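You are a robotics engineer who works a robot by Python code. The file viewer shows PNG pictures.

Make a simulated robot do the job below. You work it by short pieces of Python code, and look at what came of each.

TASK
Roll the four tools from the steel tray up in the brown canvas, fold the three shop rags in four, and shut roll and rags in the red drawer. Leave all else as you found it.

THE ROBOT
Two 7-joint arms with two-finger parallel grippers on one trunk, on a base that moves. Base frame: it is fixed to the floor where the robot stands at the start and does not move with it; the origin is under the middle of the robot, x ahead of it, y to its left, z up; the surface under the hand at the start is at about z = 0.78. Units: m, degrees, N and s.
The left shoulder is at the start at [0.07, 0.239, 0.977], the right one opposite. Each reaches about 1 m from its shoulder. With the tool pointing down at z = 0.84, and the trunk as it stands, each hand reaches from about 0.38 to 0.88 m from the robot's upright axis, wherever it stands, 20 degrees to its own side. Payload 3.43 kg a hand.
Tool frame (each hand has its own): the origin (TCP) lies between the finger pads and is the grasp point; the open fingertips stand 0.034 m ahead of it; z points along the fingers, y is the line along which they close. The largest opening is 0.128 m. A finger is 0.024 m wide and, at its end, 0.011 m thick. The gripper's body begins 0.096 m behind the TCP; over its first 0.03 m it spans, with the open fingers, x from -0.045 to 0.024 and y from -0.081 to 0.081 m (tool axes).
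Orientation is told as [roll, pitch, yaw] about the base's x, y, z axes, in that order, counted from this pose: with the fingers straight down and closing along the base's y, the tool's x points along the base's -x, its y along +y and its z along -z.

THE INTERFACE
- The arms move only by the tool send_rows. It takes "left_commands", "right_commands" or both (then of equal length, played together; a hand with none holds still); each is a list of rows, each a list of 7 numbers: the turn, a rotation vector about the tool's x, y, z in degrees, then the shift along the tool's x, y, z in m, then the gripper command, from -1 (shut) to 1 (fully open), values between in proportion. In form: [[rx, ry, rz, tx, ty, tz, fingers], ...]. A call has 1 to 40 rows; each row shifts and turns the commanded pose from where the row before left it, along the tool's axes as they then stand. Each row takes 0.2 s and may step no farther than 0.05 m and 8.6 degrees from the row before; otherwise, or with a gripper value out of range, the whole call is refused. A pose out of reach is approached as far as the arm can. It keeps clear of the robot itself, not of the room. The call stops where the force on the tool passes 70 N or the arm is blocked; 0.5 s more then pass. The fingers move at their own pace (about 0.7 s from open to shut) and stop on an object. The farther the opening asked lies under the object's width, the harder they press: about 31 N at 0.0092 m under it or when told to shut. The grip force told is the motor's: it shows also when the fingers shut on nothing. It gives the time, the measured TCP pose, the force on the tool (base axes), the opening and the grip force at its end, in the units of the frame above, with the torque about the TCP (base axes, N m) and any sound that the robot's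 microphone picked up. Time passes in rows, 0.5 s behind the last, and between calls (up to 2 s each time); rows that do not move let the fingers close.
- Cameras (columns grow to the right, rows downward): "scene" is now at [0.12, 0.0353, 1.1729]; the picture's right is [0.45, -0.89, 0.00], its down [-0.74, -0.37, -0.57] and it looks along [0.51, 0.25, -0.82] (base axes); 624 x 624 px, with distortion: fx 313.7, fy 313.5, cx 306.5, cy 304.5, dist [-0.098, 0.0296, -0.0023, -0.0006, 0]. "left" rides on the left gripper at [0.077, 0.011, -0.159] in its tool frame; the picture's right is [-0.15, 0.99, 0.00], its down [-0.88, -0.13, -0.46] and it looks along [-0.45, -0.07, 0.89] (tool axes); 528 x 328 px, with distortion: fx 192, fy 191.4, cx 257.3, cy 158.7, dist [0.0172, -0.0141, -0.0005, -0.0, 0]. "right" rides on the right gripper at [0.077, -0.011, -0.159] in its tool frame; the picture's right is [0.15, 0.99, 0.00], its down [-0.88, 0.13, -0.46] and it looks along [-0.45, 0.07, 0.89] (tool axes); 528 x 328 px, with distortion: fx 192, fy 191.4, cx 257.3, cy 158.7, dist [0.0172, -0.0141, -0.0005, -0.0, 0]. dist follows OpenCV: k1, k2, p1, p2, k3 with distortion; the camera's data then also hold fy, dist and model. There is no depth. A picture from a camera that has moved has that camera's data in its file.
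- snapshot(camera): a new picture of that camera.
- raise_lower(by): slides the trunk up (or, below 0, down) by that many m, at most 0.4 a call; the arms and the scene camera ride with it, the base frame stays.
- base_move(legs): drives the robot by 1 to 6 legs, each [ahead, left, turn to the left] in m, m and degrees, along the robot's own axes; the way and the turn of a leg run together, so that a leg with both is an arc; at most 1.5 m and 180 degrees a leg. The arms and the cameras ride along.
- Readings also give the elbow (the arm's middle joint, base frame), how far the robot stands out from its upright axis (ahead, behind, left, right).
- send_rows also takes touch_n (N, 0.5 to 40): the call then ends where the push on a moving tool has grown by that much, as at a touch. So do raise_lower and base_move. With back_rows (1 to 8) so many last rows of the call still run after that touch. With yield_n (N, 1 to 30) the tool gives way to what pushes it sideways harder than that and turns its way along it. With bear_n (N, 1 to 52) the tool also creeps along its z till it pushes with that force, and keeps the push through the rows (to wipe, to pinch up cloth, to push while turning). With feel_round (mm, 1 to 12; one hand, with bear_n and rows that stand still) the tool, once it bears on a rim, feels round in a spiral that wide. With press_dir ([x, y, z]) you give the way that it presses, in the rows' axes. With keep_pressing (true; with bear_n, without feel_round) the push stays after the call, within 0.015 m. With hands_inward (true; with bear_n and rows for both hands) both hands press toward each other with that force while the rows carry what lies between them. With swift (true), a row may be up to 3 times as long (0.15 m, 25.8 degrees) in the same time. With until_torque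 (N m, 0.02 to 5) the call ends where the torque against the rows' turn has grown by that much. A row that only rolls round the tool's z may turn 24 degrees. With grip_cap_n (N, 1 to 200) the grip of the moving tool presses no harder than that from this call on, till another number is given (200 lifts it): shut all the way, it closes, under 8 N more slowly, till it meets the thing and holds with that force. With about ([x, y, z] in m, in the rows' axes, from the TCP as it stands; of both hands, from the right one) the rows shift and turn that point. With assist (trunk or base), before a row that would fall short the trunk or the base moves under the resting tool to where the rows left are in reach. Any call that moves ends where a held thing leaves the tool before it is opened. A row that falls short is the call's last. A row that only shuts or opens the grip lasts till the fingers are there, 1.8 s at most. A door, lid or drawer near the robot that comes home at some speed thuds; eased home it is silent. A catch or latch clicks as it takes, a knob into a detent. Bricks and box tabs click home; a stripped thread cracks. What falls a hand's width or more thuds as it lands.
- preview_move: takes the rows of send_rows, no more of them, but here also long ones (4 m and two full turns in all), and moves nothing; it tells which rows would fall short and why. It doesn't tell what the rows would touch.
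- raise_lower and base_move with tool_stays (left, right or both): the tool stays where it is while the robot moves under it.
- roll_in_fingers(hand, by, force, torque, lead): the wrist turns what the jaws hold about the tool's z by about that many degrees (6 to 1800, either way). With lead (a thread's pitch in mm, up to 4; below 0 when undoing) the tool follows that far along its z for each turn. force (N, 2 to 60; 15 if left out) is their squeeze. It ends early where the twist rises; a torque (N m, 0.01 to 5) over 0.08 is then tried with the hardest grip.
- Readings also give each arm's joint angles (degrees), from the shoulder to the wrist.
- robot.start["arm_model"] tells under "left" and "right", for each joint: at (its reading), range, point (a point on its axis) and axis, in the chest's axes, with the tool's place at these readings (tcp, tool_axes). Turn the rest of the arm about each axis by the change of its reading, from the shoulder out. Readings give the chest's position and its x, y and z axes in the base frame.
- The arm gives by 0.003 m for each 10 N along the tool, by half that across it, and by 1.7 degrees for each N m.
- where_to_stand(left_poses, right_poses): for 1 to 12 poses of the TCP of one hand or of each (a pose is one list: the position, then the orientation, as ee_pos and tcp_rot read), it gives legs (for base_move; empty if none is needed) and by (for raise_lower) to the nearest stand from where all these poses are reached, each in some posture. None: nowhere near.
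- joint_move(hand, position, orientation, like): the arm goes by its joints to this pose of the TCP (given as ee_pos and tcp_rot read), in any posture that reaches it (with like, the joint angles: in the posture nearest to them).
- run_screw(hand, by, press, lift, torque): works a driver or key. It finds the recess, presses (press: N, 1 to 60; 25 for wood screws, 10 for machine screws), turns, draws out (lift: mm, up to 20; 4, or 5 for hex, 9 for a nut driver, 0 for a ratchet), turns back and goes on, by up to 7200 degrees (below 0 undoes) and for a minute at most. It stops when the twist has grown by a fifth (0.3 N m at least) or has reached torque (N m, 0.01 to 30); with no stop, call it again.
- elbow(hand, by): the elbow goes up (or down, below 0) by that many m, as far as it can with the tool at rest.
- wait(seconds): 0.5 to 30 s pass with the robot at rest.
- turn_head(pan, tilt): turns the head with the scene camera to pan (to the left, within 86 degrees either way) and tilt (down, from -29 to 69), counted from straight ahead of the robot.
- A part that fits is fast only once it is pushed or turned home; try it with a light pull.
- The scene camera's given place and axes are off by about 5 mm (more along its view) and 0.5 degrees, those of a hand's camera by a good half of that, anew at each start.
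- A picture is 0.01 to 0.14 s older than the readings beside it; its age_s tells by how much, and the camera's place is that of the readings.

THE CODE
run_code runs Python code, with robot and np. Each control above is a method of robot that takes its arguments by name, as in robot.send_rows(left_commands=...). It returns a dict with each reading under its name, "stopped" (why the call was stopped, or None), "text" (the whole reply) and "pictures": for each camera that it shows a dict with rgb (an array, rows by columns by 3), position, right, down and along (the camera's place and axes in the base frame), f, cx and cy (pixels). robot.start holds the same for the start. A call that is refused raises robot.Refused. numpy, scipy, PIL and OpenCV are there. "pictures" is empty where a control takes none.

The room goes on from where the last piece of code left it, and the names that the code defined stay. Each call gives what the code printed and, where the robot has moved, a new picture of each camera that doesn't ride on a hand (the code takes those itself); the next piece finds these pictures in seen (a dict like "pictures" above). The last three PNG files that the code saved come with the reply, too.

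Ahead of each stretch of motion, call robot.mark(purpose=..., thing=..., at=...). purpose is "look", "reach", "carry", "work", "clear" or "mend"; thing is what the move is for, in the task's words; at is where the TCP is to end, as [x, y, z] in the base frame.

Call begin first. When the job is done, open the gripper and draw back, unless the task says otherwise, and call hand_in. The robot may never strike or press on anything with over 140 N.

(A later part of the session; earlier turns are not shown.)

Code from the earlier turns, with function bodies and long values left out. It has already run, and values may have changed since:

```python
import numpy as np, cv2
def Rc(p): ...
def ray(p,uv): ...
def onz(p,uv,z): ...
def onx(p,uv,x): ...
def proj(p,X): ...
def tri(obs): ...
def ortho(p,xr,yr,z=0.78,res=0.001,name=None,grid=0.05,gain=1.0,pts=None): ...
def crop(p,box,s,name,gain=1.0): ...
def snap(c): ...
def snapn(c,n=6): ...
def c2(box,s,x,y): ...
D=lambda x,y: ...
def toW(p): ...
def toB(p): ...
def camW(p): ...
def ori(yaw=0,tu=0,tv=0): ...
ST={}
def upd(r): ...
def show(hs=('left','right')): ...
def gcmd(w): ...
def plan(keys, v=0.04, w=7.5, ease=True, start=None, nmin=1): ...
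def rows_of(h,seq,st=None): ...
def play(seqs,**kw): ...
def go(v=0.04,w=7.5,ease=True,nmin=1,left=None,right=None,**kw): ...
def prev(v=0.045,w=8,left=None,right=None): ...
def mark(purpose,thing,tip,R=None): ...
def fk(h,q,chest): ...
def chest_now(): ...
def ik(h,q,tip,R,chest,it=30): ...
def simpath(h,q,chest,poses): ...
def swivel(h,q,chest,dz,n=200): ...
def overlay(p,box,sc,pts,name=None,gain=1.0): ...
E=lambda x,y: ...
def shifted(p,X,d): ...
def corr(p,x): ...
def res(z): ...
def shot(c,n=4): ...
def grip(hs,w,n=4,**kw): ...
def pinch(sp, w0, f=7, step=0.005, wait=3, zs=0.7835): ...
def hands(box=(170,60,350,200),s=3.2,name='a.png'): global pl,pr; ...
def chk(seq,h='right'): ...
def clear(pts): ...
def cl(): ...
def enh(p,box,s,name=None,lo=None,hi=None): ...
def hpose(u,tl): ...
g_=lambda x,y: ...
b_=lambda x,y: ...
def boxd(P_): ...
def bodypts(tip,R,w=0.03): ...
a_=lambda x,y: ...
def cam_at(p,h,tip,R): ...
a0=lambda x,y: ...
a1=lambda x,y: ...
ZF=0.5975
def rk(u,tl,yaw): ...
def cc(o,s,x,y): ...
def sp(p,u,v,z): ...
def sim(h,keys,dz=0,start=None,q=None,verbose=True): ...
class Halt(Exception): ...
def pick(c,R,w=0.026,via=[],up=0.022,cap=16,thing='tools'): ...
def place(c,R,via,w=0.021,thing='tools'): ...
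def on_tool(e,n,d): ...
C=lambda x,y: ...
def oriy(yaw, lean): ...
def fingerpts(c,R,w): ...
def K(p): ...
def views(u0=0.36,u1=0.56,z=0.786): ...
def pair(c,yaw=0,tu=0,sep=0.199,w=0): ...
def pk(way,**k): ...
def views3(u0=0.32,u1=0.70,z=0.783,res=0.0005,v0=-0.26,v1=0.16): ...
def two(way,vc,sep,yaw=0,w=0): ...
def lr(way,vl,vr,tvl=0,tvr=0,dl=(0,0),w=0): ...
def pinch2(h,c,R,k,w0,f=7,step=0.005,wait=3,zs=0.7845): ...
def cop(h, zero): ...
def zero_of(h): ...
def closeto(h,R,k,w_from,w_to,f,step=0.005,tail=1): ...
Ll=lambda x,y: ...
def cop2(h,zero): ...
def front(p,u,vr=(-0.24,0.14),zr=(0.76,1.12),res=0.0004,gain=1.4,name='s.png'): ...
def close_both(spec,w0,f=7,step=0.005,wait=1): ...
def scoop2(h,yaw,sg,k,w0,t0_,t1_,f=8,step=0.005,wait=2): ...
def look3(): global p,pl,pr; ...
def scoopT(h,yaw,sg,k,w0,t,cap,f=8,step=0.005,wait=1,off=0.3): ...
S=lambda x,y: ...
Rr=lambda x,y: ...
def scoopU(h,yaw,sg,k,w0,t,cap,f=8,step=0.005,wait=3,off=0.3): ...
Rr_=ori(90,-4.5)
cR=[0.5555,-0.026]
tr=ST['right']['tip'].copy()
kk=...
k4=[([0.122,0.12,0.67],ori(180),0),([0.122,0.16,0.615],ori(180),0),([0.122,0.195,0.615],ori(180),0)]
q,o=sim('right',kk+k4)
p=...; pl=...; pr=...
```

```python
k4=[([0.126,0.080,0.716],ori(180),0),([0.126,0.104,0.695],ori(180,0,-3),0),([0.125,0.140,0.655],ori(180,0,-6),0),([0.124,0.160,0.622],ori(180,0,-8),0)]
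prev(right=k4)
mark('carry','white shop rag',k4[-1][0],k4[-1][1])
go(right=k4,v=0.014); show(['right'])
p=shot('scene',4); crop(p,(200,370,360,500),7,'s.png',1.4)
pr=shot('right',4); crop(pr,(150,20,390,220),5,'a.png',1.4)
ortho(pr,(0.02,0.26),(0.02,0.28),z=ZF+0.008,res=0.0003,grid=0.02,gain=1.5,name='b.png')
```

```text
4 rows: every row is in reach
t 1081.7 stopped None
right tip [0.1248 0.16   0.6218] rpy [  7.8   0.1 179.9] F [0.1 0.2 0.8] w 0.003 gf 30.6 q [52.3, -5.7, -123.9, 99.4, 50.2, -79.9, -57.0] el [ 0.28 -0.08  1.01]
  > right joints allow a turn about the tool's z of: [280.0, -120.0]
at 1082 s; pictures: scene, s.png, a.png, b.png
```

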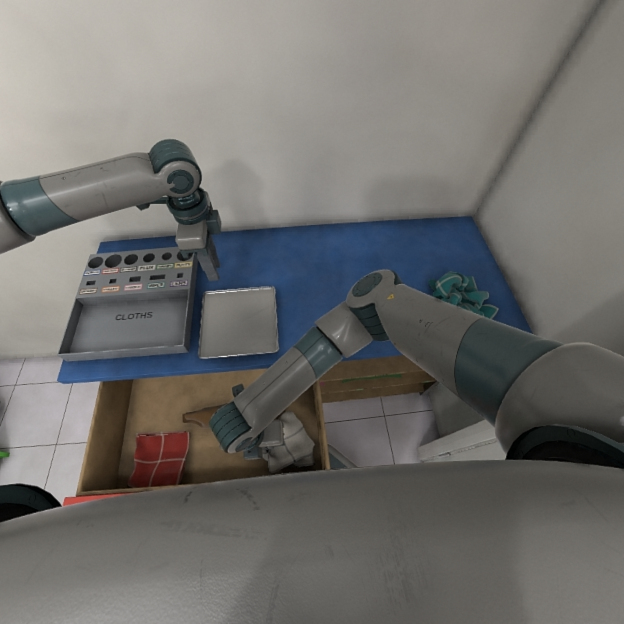

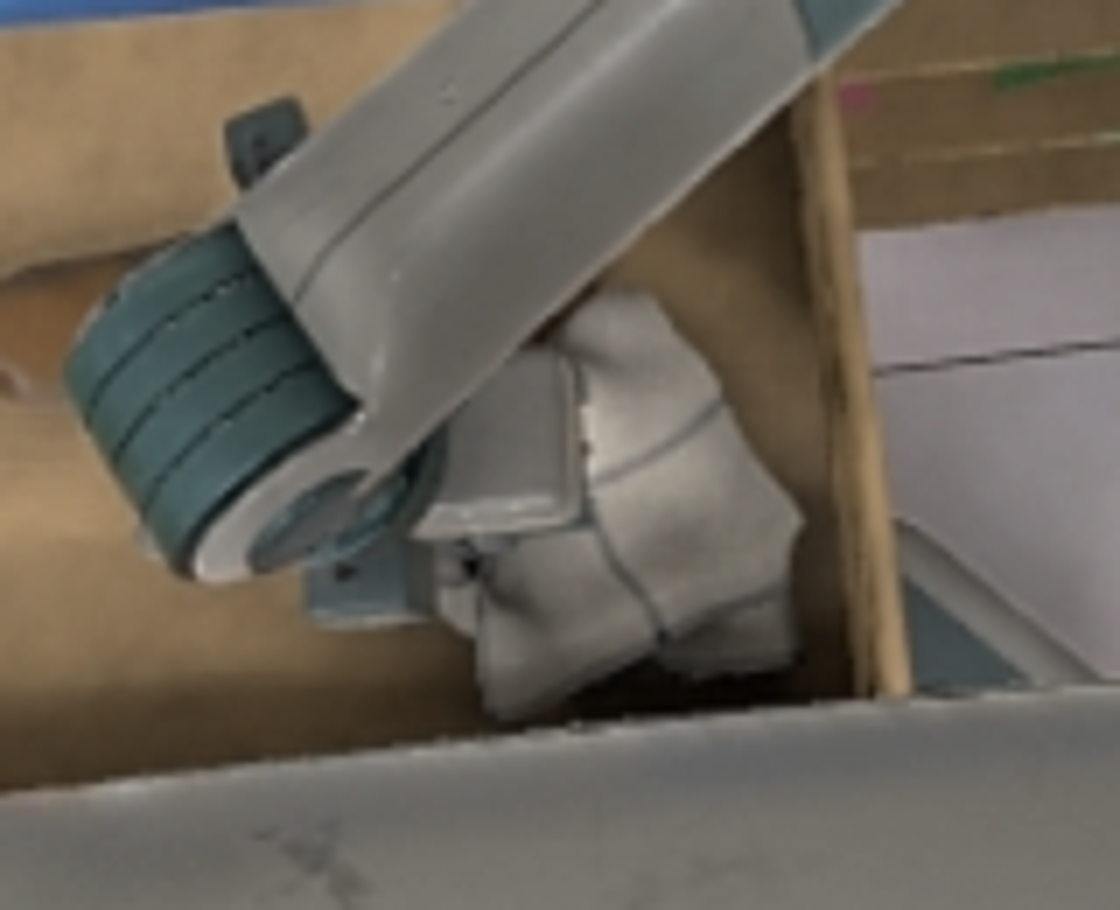

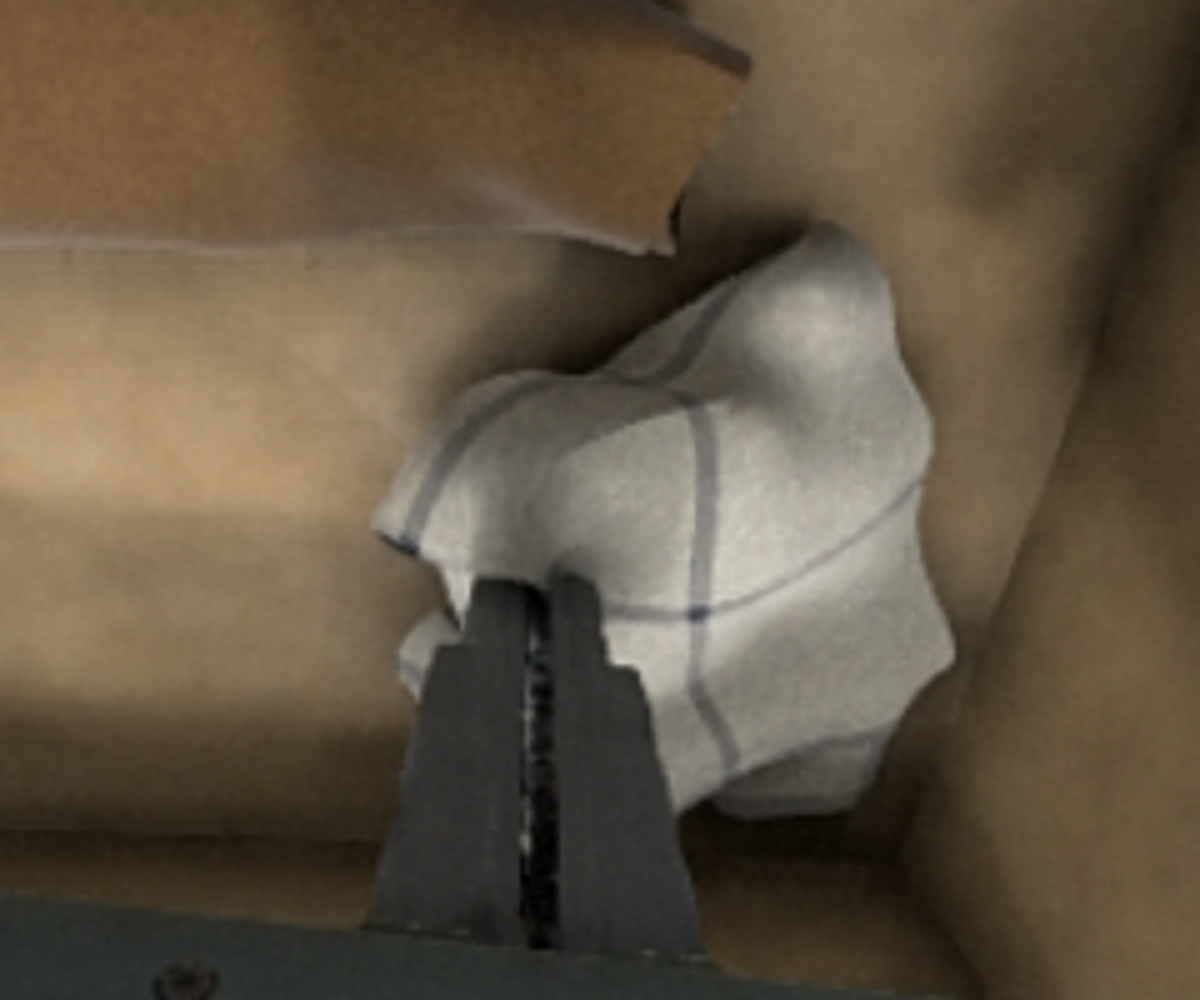

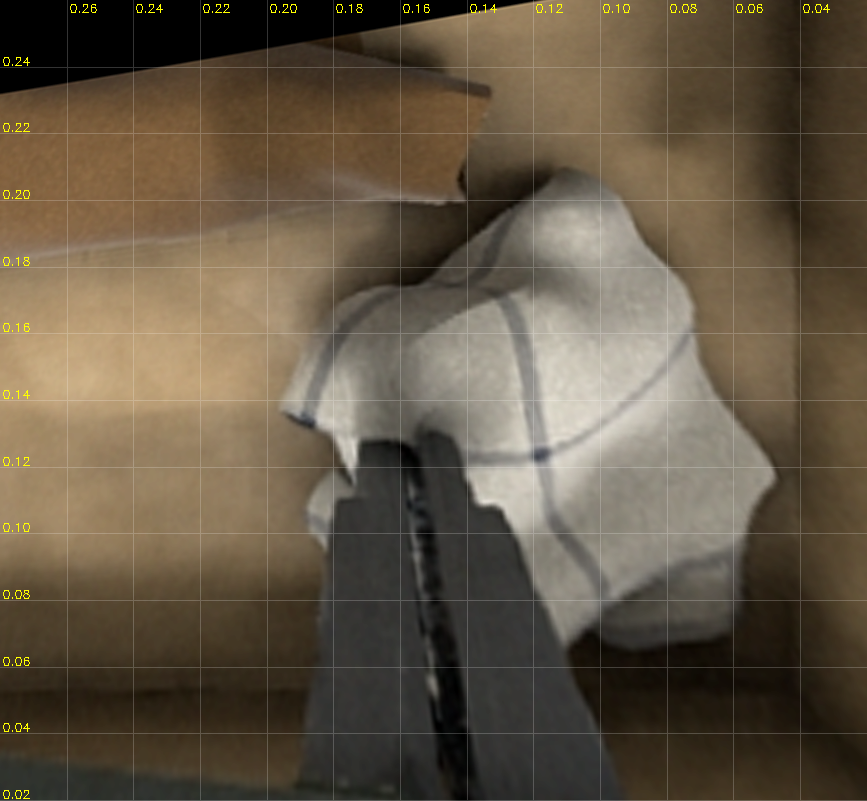

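```python
k4=[([0.120,0.185,0.632],ori(180,0,-6),0),([0.116,0.225,0.634],ori(176,0,-4),0)]
prev(right=k4)
mark('mend','white shop rag',k4[-1][0],k4[-1][1])
go(right=k4,v=0.014); show(['right'])
p=shot('scene',4); crop(p,(200,370,360,500),7,'s.png',1.4)
pr=shot('right',4); crop(pr,(150,20,390,220),5,'a.png',1.4)
ortho(pr,(0.02,0.26),(0.04,0.32),z=ZF+0.008,res=0.0003,grid=0.02,gain=1.5,name='b.png')
```

```text
2 rows: every row is in reach
t 1083.7 stopped None
right tip [0.1155 0.2246 0.6339] rpy [  4.2   0.1 176.4] F [0.4 0.1 1.2] w 0.003 gf 31.0 q [50.4, -10.6, -120.6, 95.1, 50.2, -80.0, -54.7] el [ 0.26 -0.04  1.  ]
  > right joints allow a turn about the tool's z of: [220.0, -90.0]
at 1084 s; pictures: scene, s.png, a.png, b.png
```

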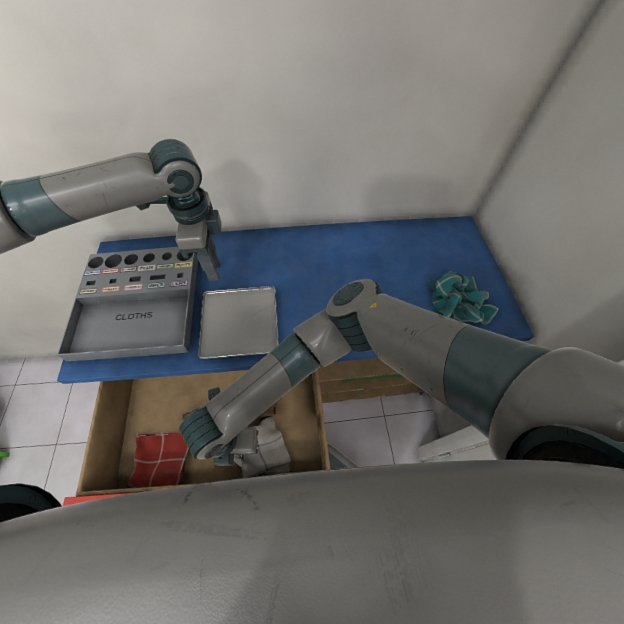

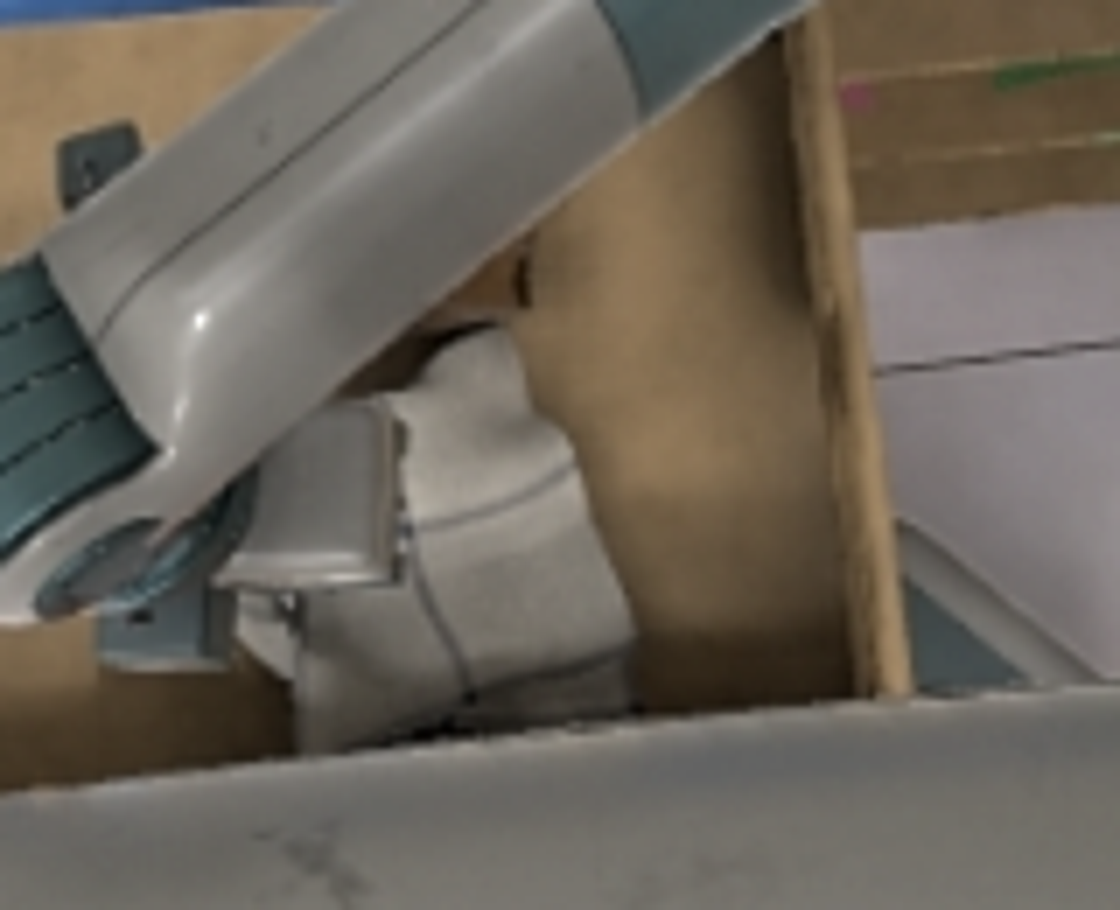

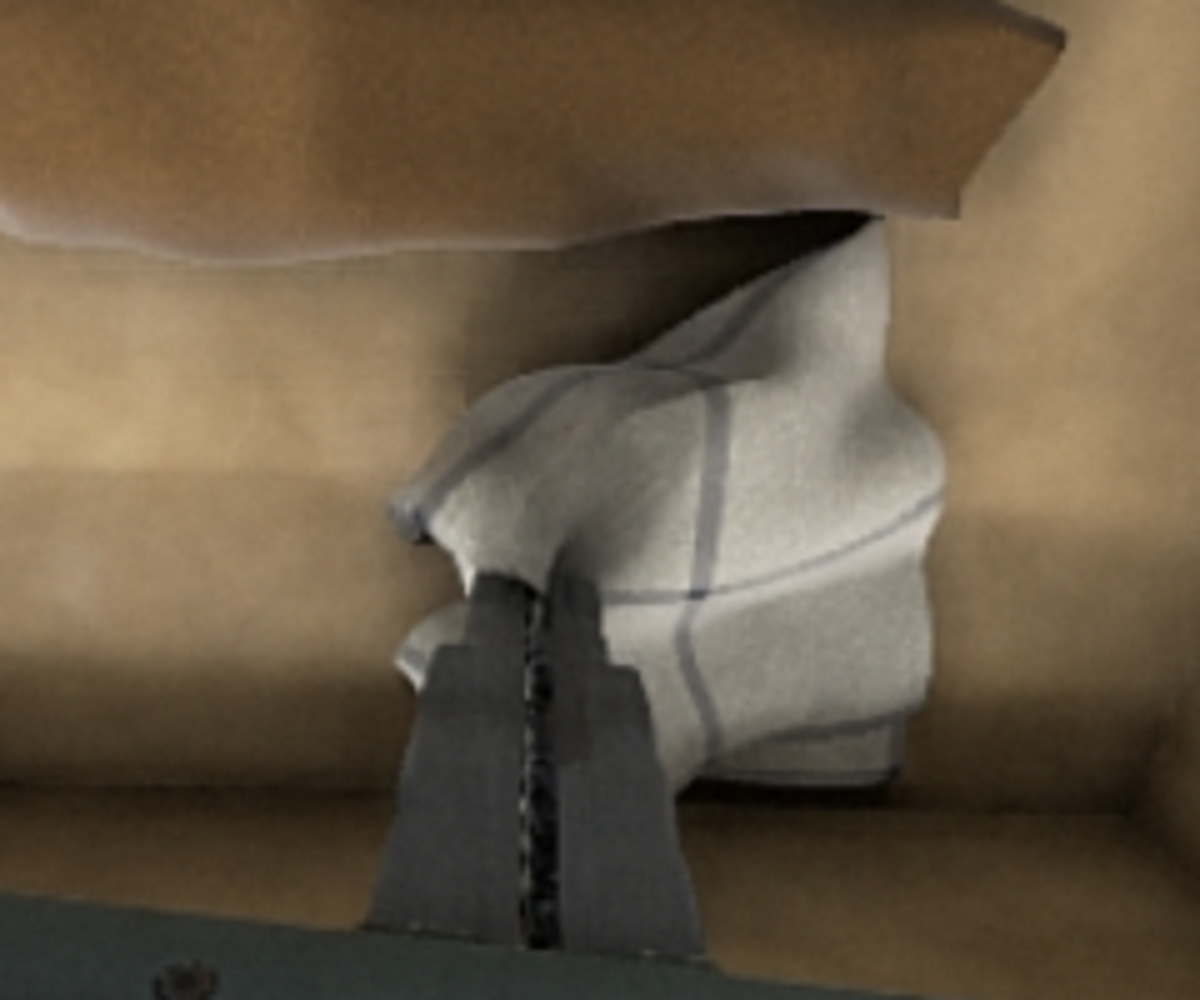

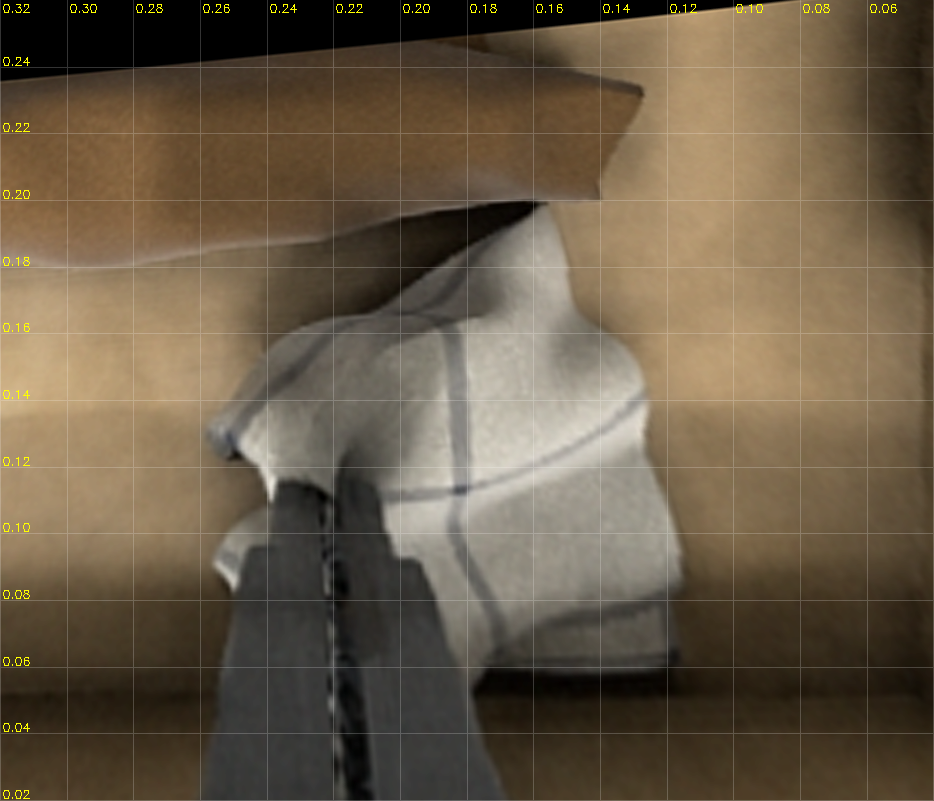

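```python
k4=[([0.118,0.27,0.632],ori(174,0,2),0),([0.120,0.318,0.620],ori(174,0,8),0)]
prev(right=k4); q,o=sim('right',k4+[([0.12,0.36,0.62],ori(174,0,12),0)])
mark('carry','white shop rag',k4[-1][0],k4[-1][1])
go(right=k4,v=0.014); show(['right'])
p=shot('scene',4); crop(p,(150,370,310,500),7,'s.png',1.4)
pr=shot('right',4); crop(pr,(150,20,390,220),5,'a.png',1.4)
ortho(pr,(0.02,0.26),(0.14,0.42),z=ZF+0.008,res=0.0003,grid=0.02,gain=1.5,name='b.png')
```

```text
2 rows: every row is in reach
right [0.118 0.27  0.632] clear 0.214 err 0.000 [  49.  -12. -119.   92.   47.  -75.  -54.] [ 0.26 -0.03  1.  ]
right [0.12  0.318 0.62 ] clear 0.214 err 0.000 [  47.  -14. -118.   86.   44.  -69.  -56.] [ 0.24 -0.02  0.99]
right [0.12 0.36 0.62] clear 0.214 err 0.000 [  45.  -17. -117.   81.   43.  -65.  -58.] [0.23 0.   0.99]
t 1085.7 stopped None
right tip [0.1208 0.3181 0.6199] rpy [ -7.9  -0.6 173.7] F [ 0.  -0.3  1.2] w 0.003 gf 30.7 q [46.6, -13.8, -118.1, 86.5, 43.3, -69.4, -55.6] el [ 0.24 -0.02  0.99]
  > right joints allow a turn about the tool's z of: [90.0, -50.0]
at 1086 s; pictures: scene, s.png, a.png, b.png
```

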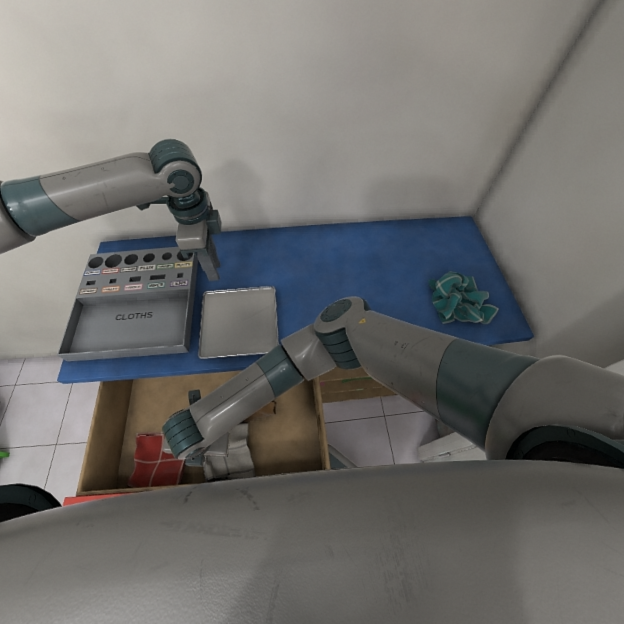

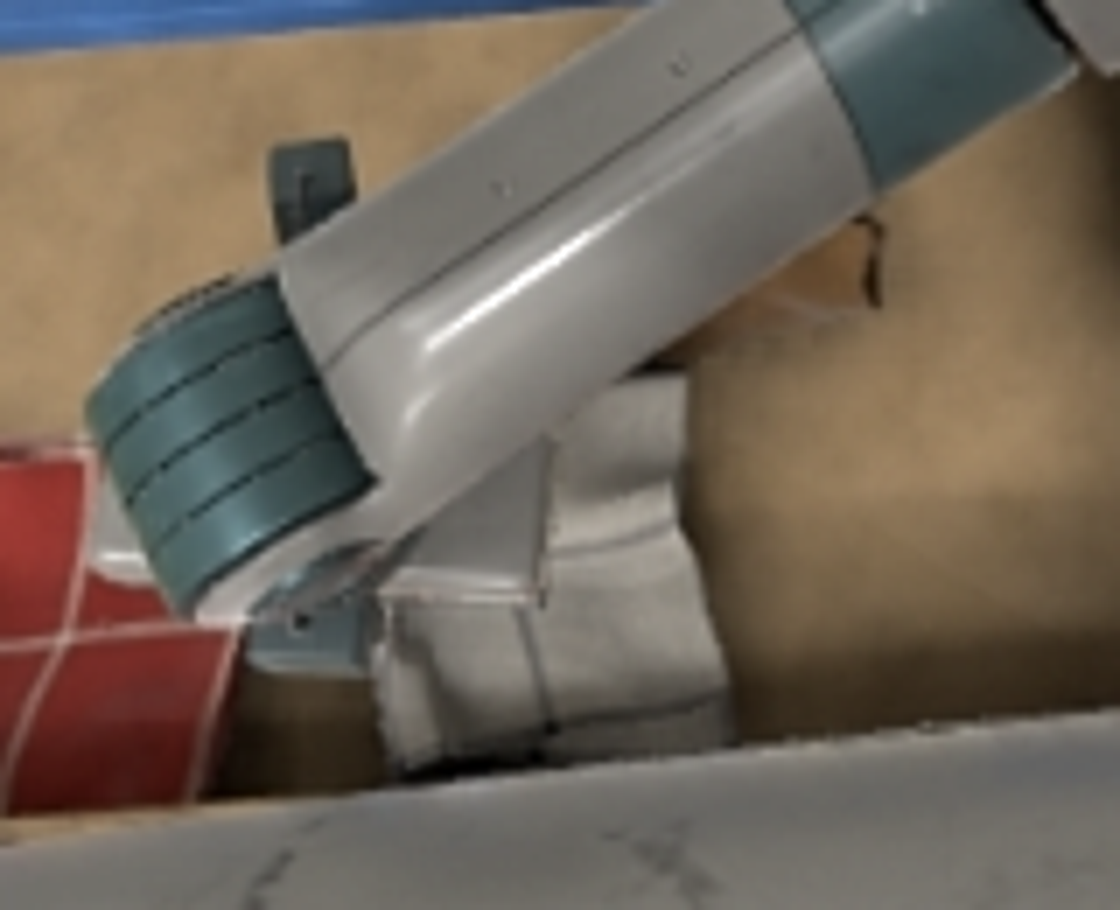

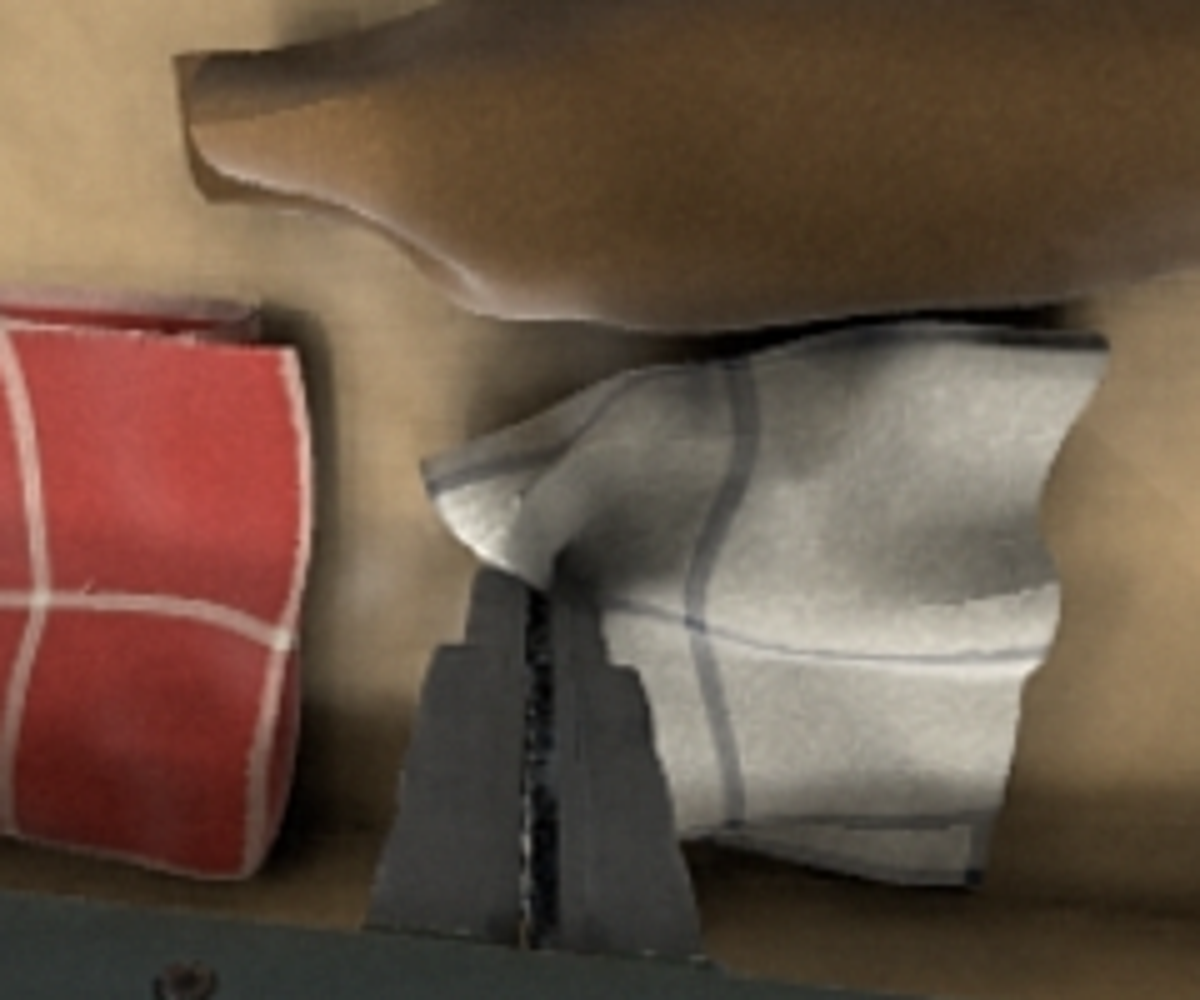

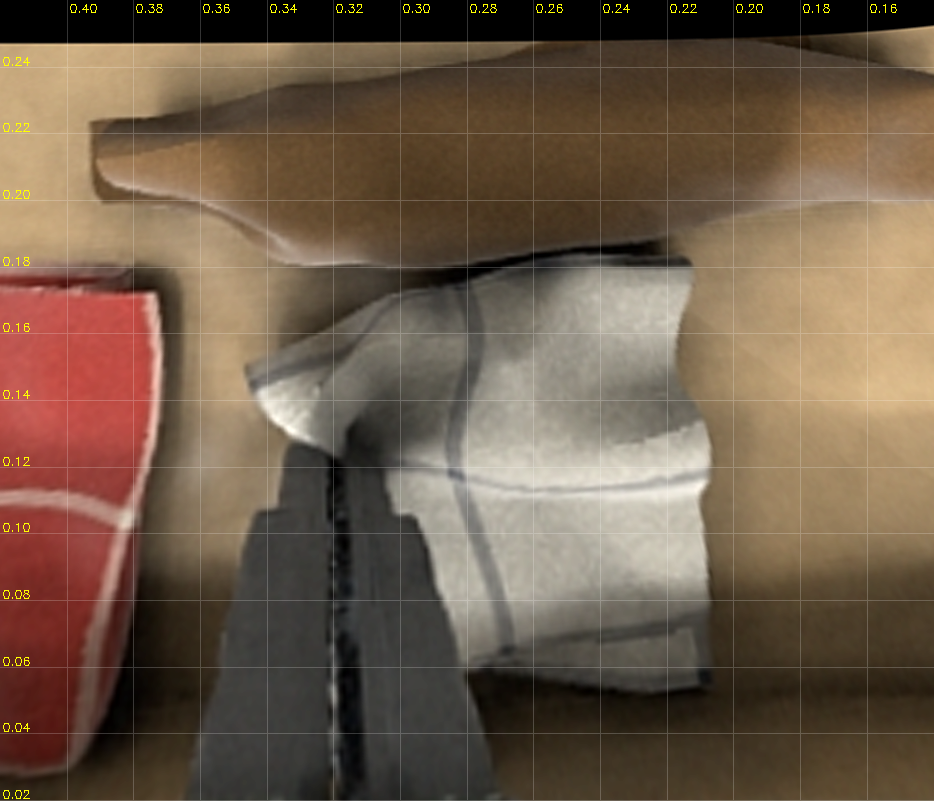

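```python
R_=ori(174,0,8)
mark('clear','white shop rag',[0.12,0.30,0.70],ori(180,0,6))
go(right=[([0.120,0.328,0.619],R_,0.024),([0.120,0.331,0.618],R_,0.024)],v=0.006,nmin=3)
go(right=[([0.120,0.358,0.618],ori(174,0,11),0.024),([0.120,0.364,0.632],ori(175,0,12),0.024),([0.118,0.345,0.665],ori(178,0,11),0.024),([0.115,0.29,0.70],ori(180,0,6),0.03)],v=0.014); show(['right'])
p=shot('scene',4); crop(p,(150,370,310,500),7,'s.png',1.4)
pr=shot('right',4); crop(pr,(150,20,390,220),5,'a.png',1.4)
ortho(pr,(0.02,0.26),(0.14,0.42),z=ZF+0.008,res=0.0003,grid=0.02,gain=1.5,name='b.png')
```

```text
t 1090.1 stopped None
right tip [0.1145 0.2893 0.6996] rpy [ -5.8   0.  179.9] F [0.2 0.2 0.7] w 0.0304 gf 0.1 q [52.7, -11.9, -114.4, 101.2, 47.7, -79.7, -56.0] el [ 0.27 -0.03  1.02]
  > right joints allow a turn about the tool's z of: [130.0, -90.0]
at 1090 s; pictures: scene, s.png, a.png, b.png
```

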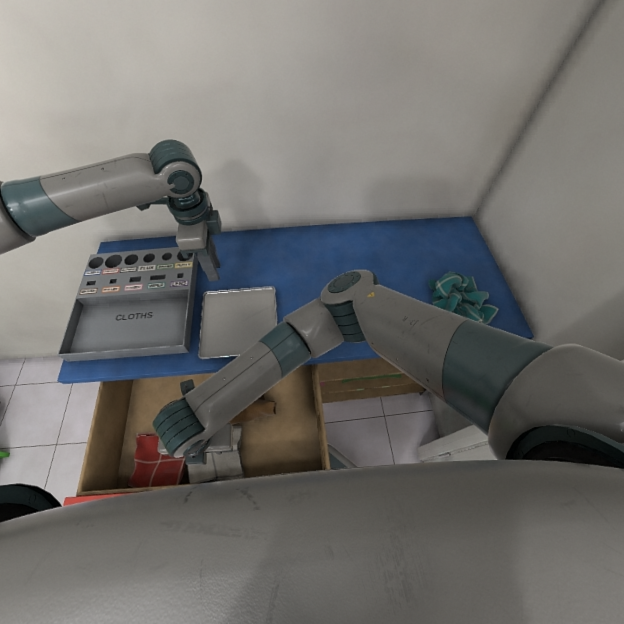

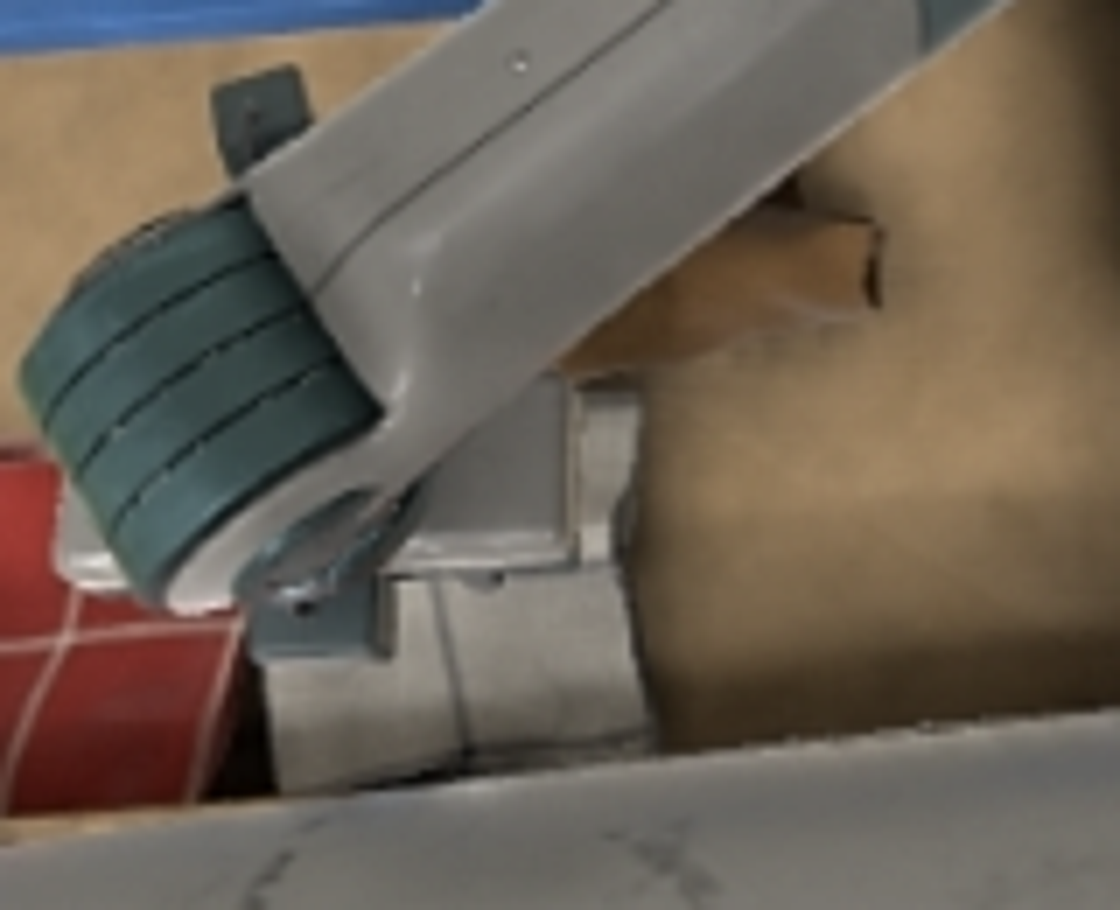

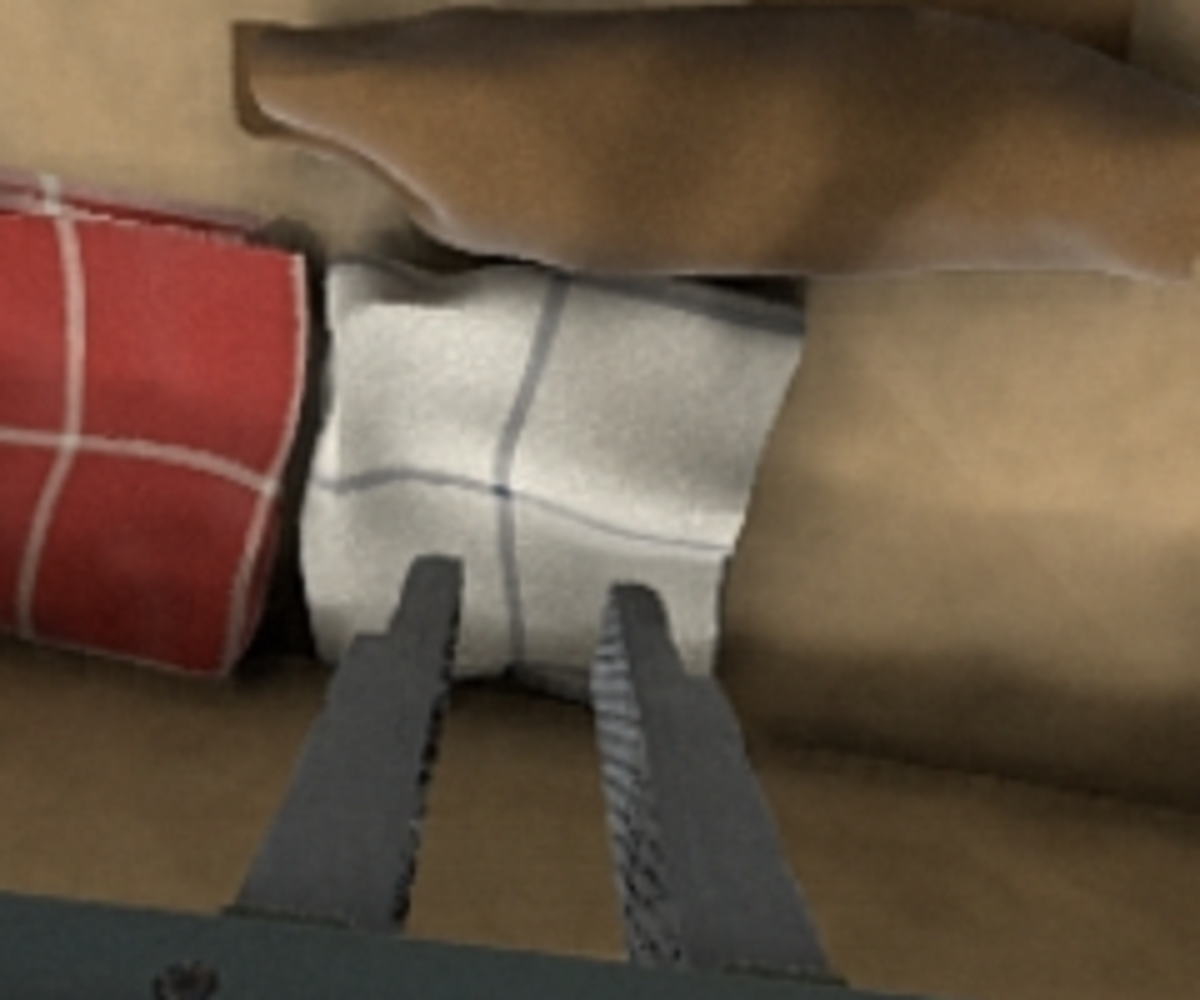

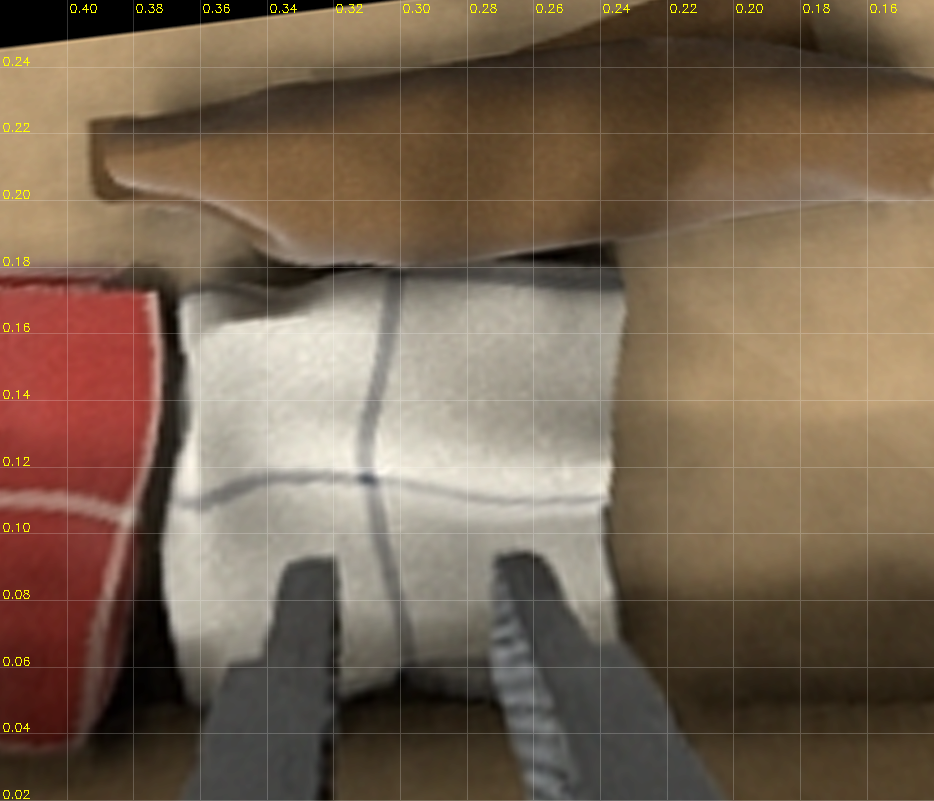

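```python
pl=shot('left',6); crop(pl,(30,20,200,160),7,'b.png',1.8)
p=shot('scene',6); crop(p,(180,415,260,490),13,'s.png',1.5)
pr=shot('right',6); crop(pr,(200,60,330,175),8,'a.png',1.3)
```

```text
at 1090 s; pictures: b.png, s.png, a.png
```

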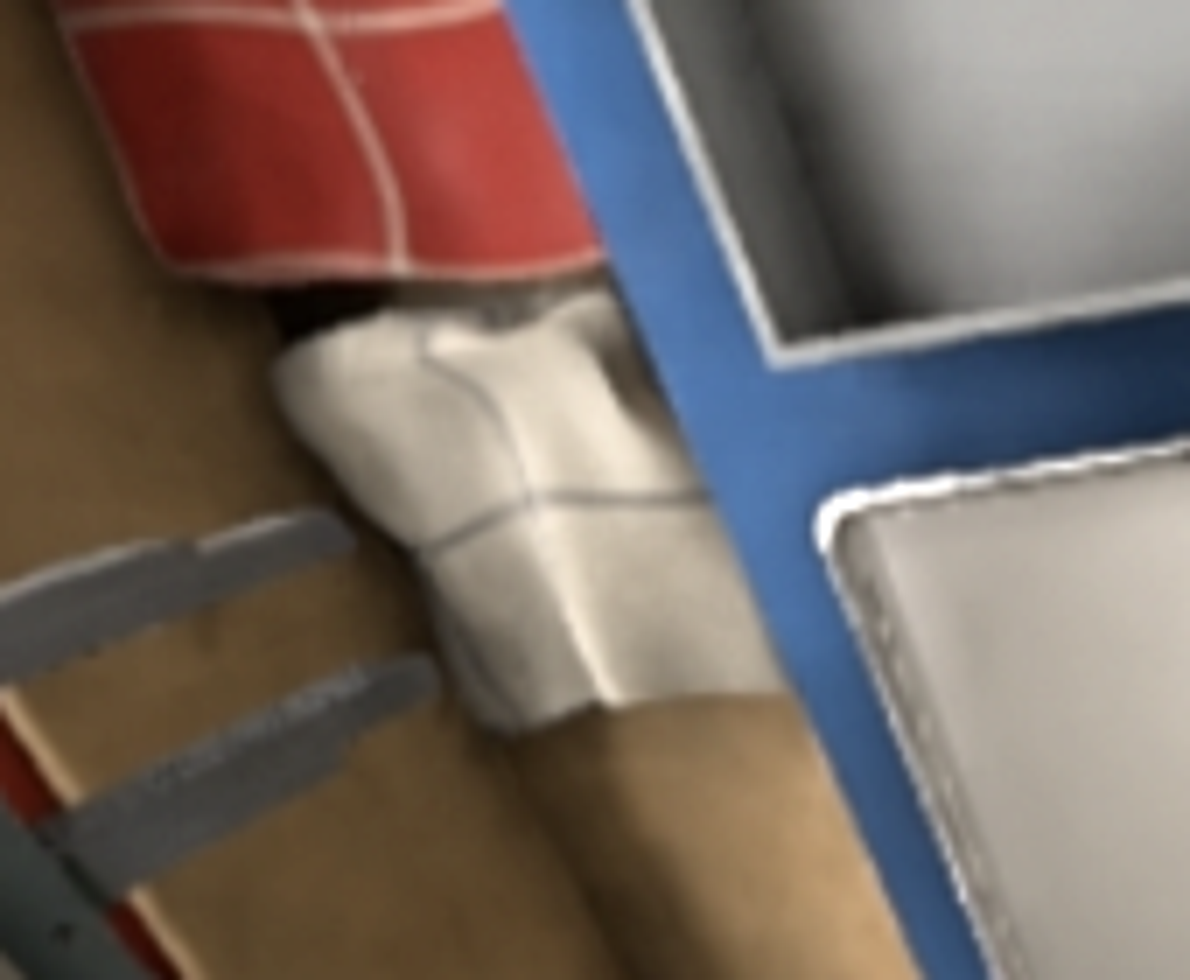

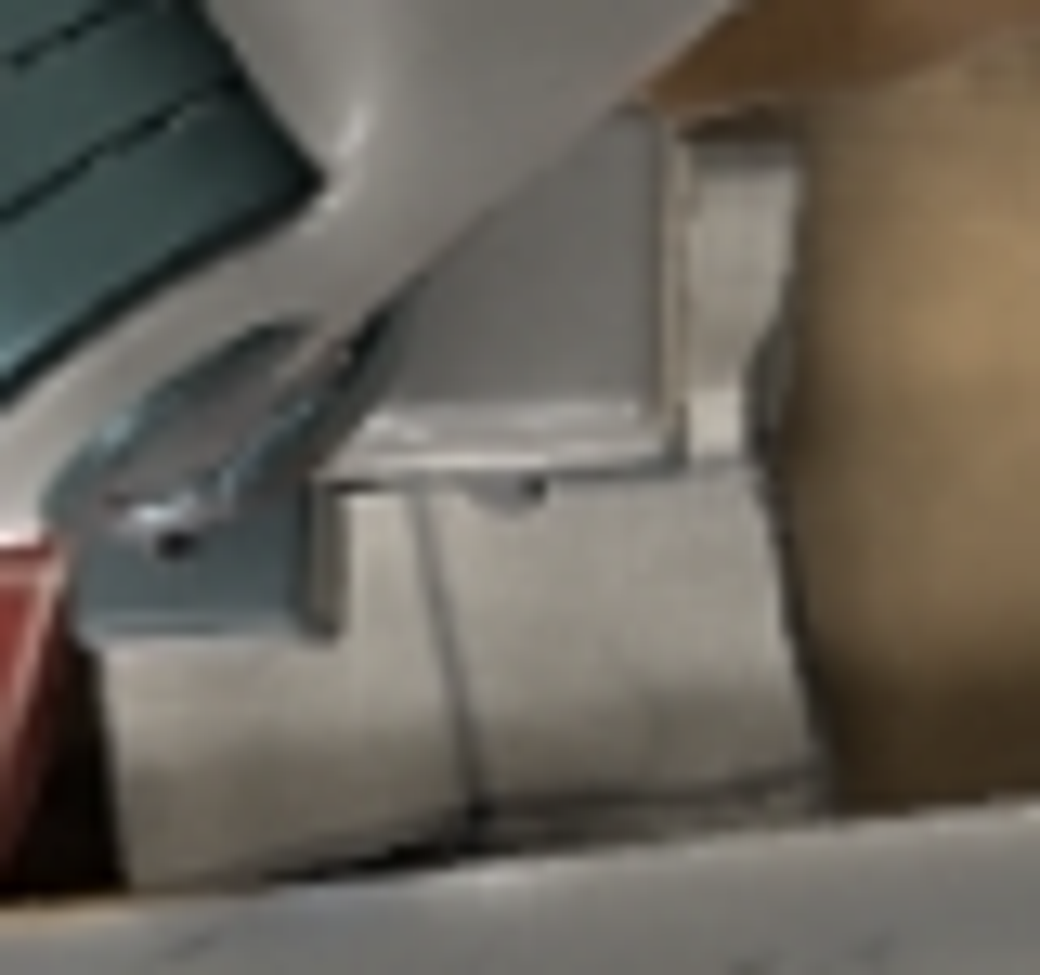

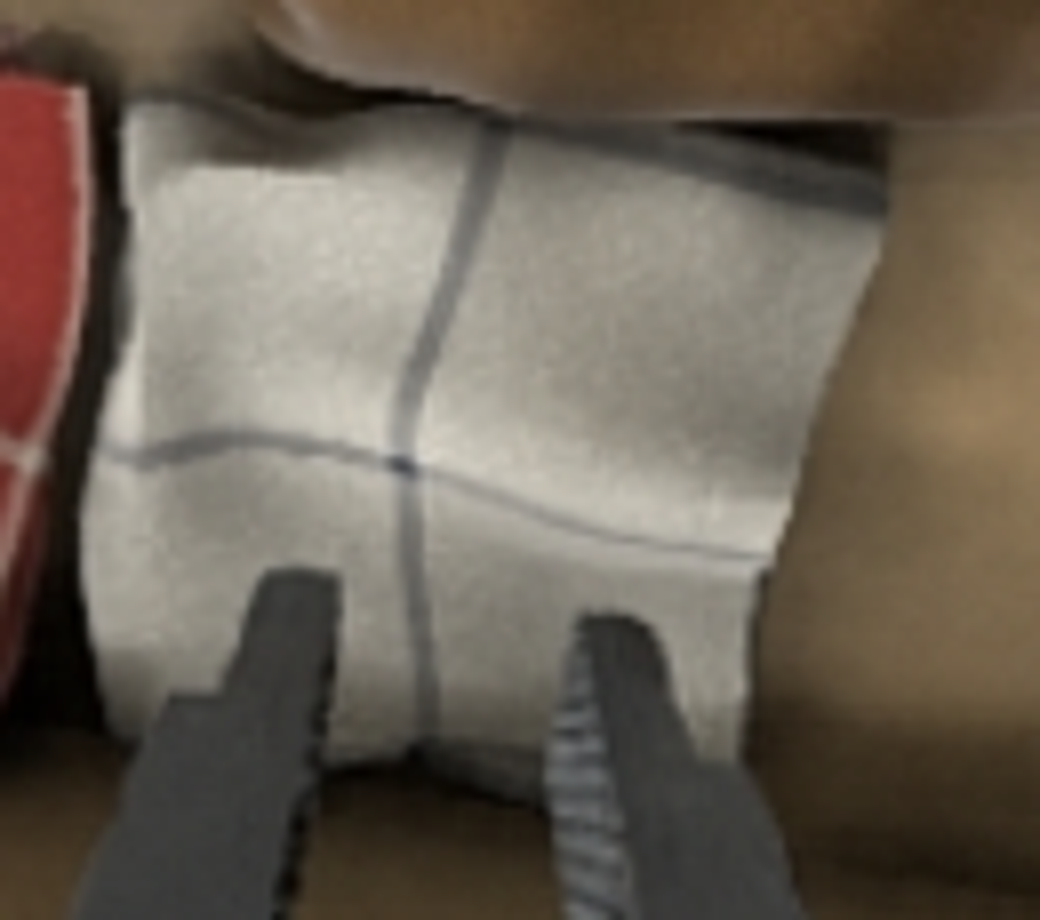

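```python
S=lambda x,y:(p,c2((180,415),13,x,y)); Rr=lambda x,y:(pr,c2((200,60),8,x,y)); Ll=lambda x,y:(pl,c2((30,20),7,x,y))
print('cross',tri([Ll(530,500),Rr(402,465)]))
print('ridge right end',tri([Ll(603,703),Rr(773,557),S(755,462)]))
print('stripe left',tri([Ll(422,352),Rr(140,462)]))
print('near stripe',tri([Ll(418,555),Rr(422,750),S(478,812)]))
print('red spine stripe',tri([Ll(400,270),Rr(32,462)]))
```

```text
cross (array([0.1211, 0.3081, 0.6225]), [array([-0., -0.]), array([ 0.1, -0. ])])
ridge right end (array([0.1144, 0.2398, 0.6234]), [array([0.7, 0.1]), array([-0. ,  1.2]), array([-0.4, -0.2])])
stripe left (array([0.1152, 0.354 , 0.6294]), [array([0.2, 0.2]), array([-0.3,  0.1])])
near stripe (array([0.0562, 0.297 , 0.6011]), [array([-0.3, -0.4]), array([0.9, 0. ]), array([-0.2,  0. ])])
red spine stripe (array([0.1067, 0.3789, 0.612 ]), [array([-0.1, -0.1]), array([ 0.1, -0. ])])
at 1090 s; pictures: none, as the robot has not moved
```

```python
R_=ori(180,0,1)
kk=[([0.119,0.296,0.65],R_,0.068),([0.119,0.296,0.612],R_,0.068)]
prev(right=kk+[([0.105,0.296,0.603],R_,0.068)]); print(boxd(bodypts(np.array([0.105,0.296,0.603]),R_,0.068)))
q,o=sim('right',kk+[([0.105,0.296,0.603],R_,0.068)])
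```

```text
3 rows: every row is in reach
[0.063, 0.014, 0.177, 0.169, 0.107]
right [0.119 0.296 0.65 ] clear 0.214 err 0.000 [  49.  -15. -117.   89.   50.  -77.  -61.] [ 0.25 -0.01  1.01]
right [0.119 0.296 0.612] clear 0.214 err 0.000 [  47.  -16. -119.   83.   48.  -73.  -64.] [ 0.24 -0.01  0.99]
right [0.105 0.296 0.603] clear 0.214 err 0.000 [  45.  -16. -120.   82.   47.  -73.  -63.] [ 0.23 -0.    0.99]
at 1090 s; pictures: scene
```

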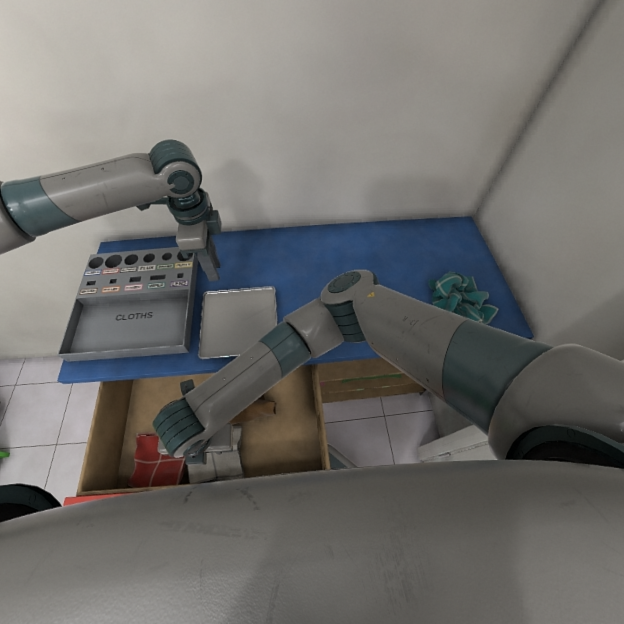

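```python
mark('work','white shop rag',[0.113,0.296,0.603],R_)
go(right=[([0.119,0.296,0.65],R_,0.068),([0.116,0.296,0.622],R_,0.068),([0.113,0.296,0.608],R_,0.068)],v=0.018)
t0=ST['right']['tip'].copy()
play({'right':[(t0,R_,0.068)]*5},bear_n=4); show(['right'])
mark('clear','white shop rag',[0.12,0.24,0.72],ori(180))
go(right=[([0.114,0.294,0.64],R_,0.068),([0.122,0.25,0.72],ori(180),0.06)],v=0.025)
pl=shot('left',6); crop(pl,(30,20,200,160),7,'b.png',1.8)
pr=shot('right',6); crop(pr,(160,50,310,175),8,'a.png',1.3)
ortho(pr,(0.02,0.26),(0.14,0.42),z=ZF+0.012,res=0.0003,grid=0.02,gain=1.4,name='s.png')
```

```text
t 1094.1 stopped None
right tip [0.1129 0.2967 0.6072] rpy [ -0.8   0.  180. ] F [ 0.3 -0.1  2.2] w 0.0657 gf 0.0 q [43.6, -14.9, -117.0, 82.8, 45.4, -75.8, -65.2] el [ 0.22 -0.01  0.98]
  > right joints allow a turn about the tool's z of: [70.0, -30.0]
at 1096 s; pictures: scene, b.png, a.png, s.png
```

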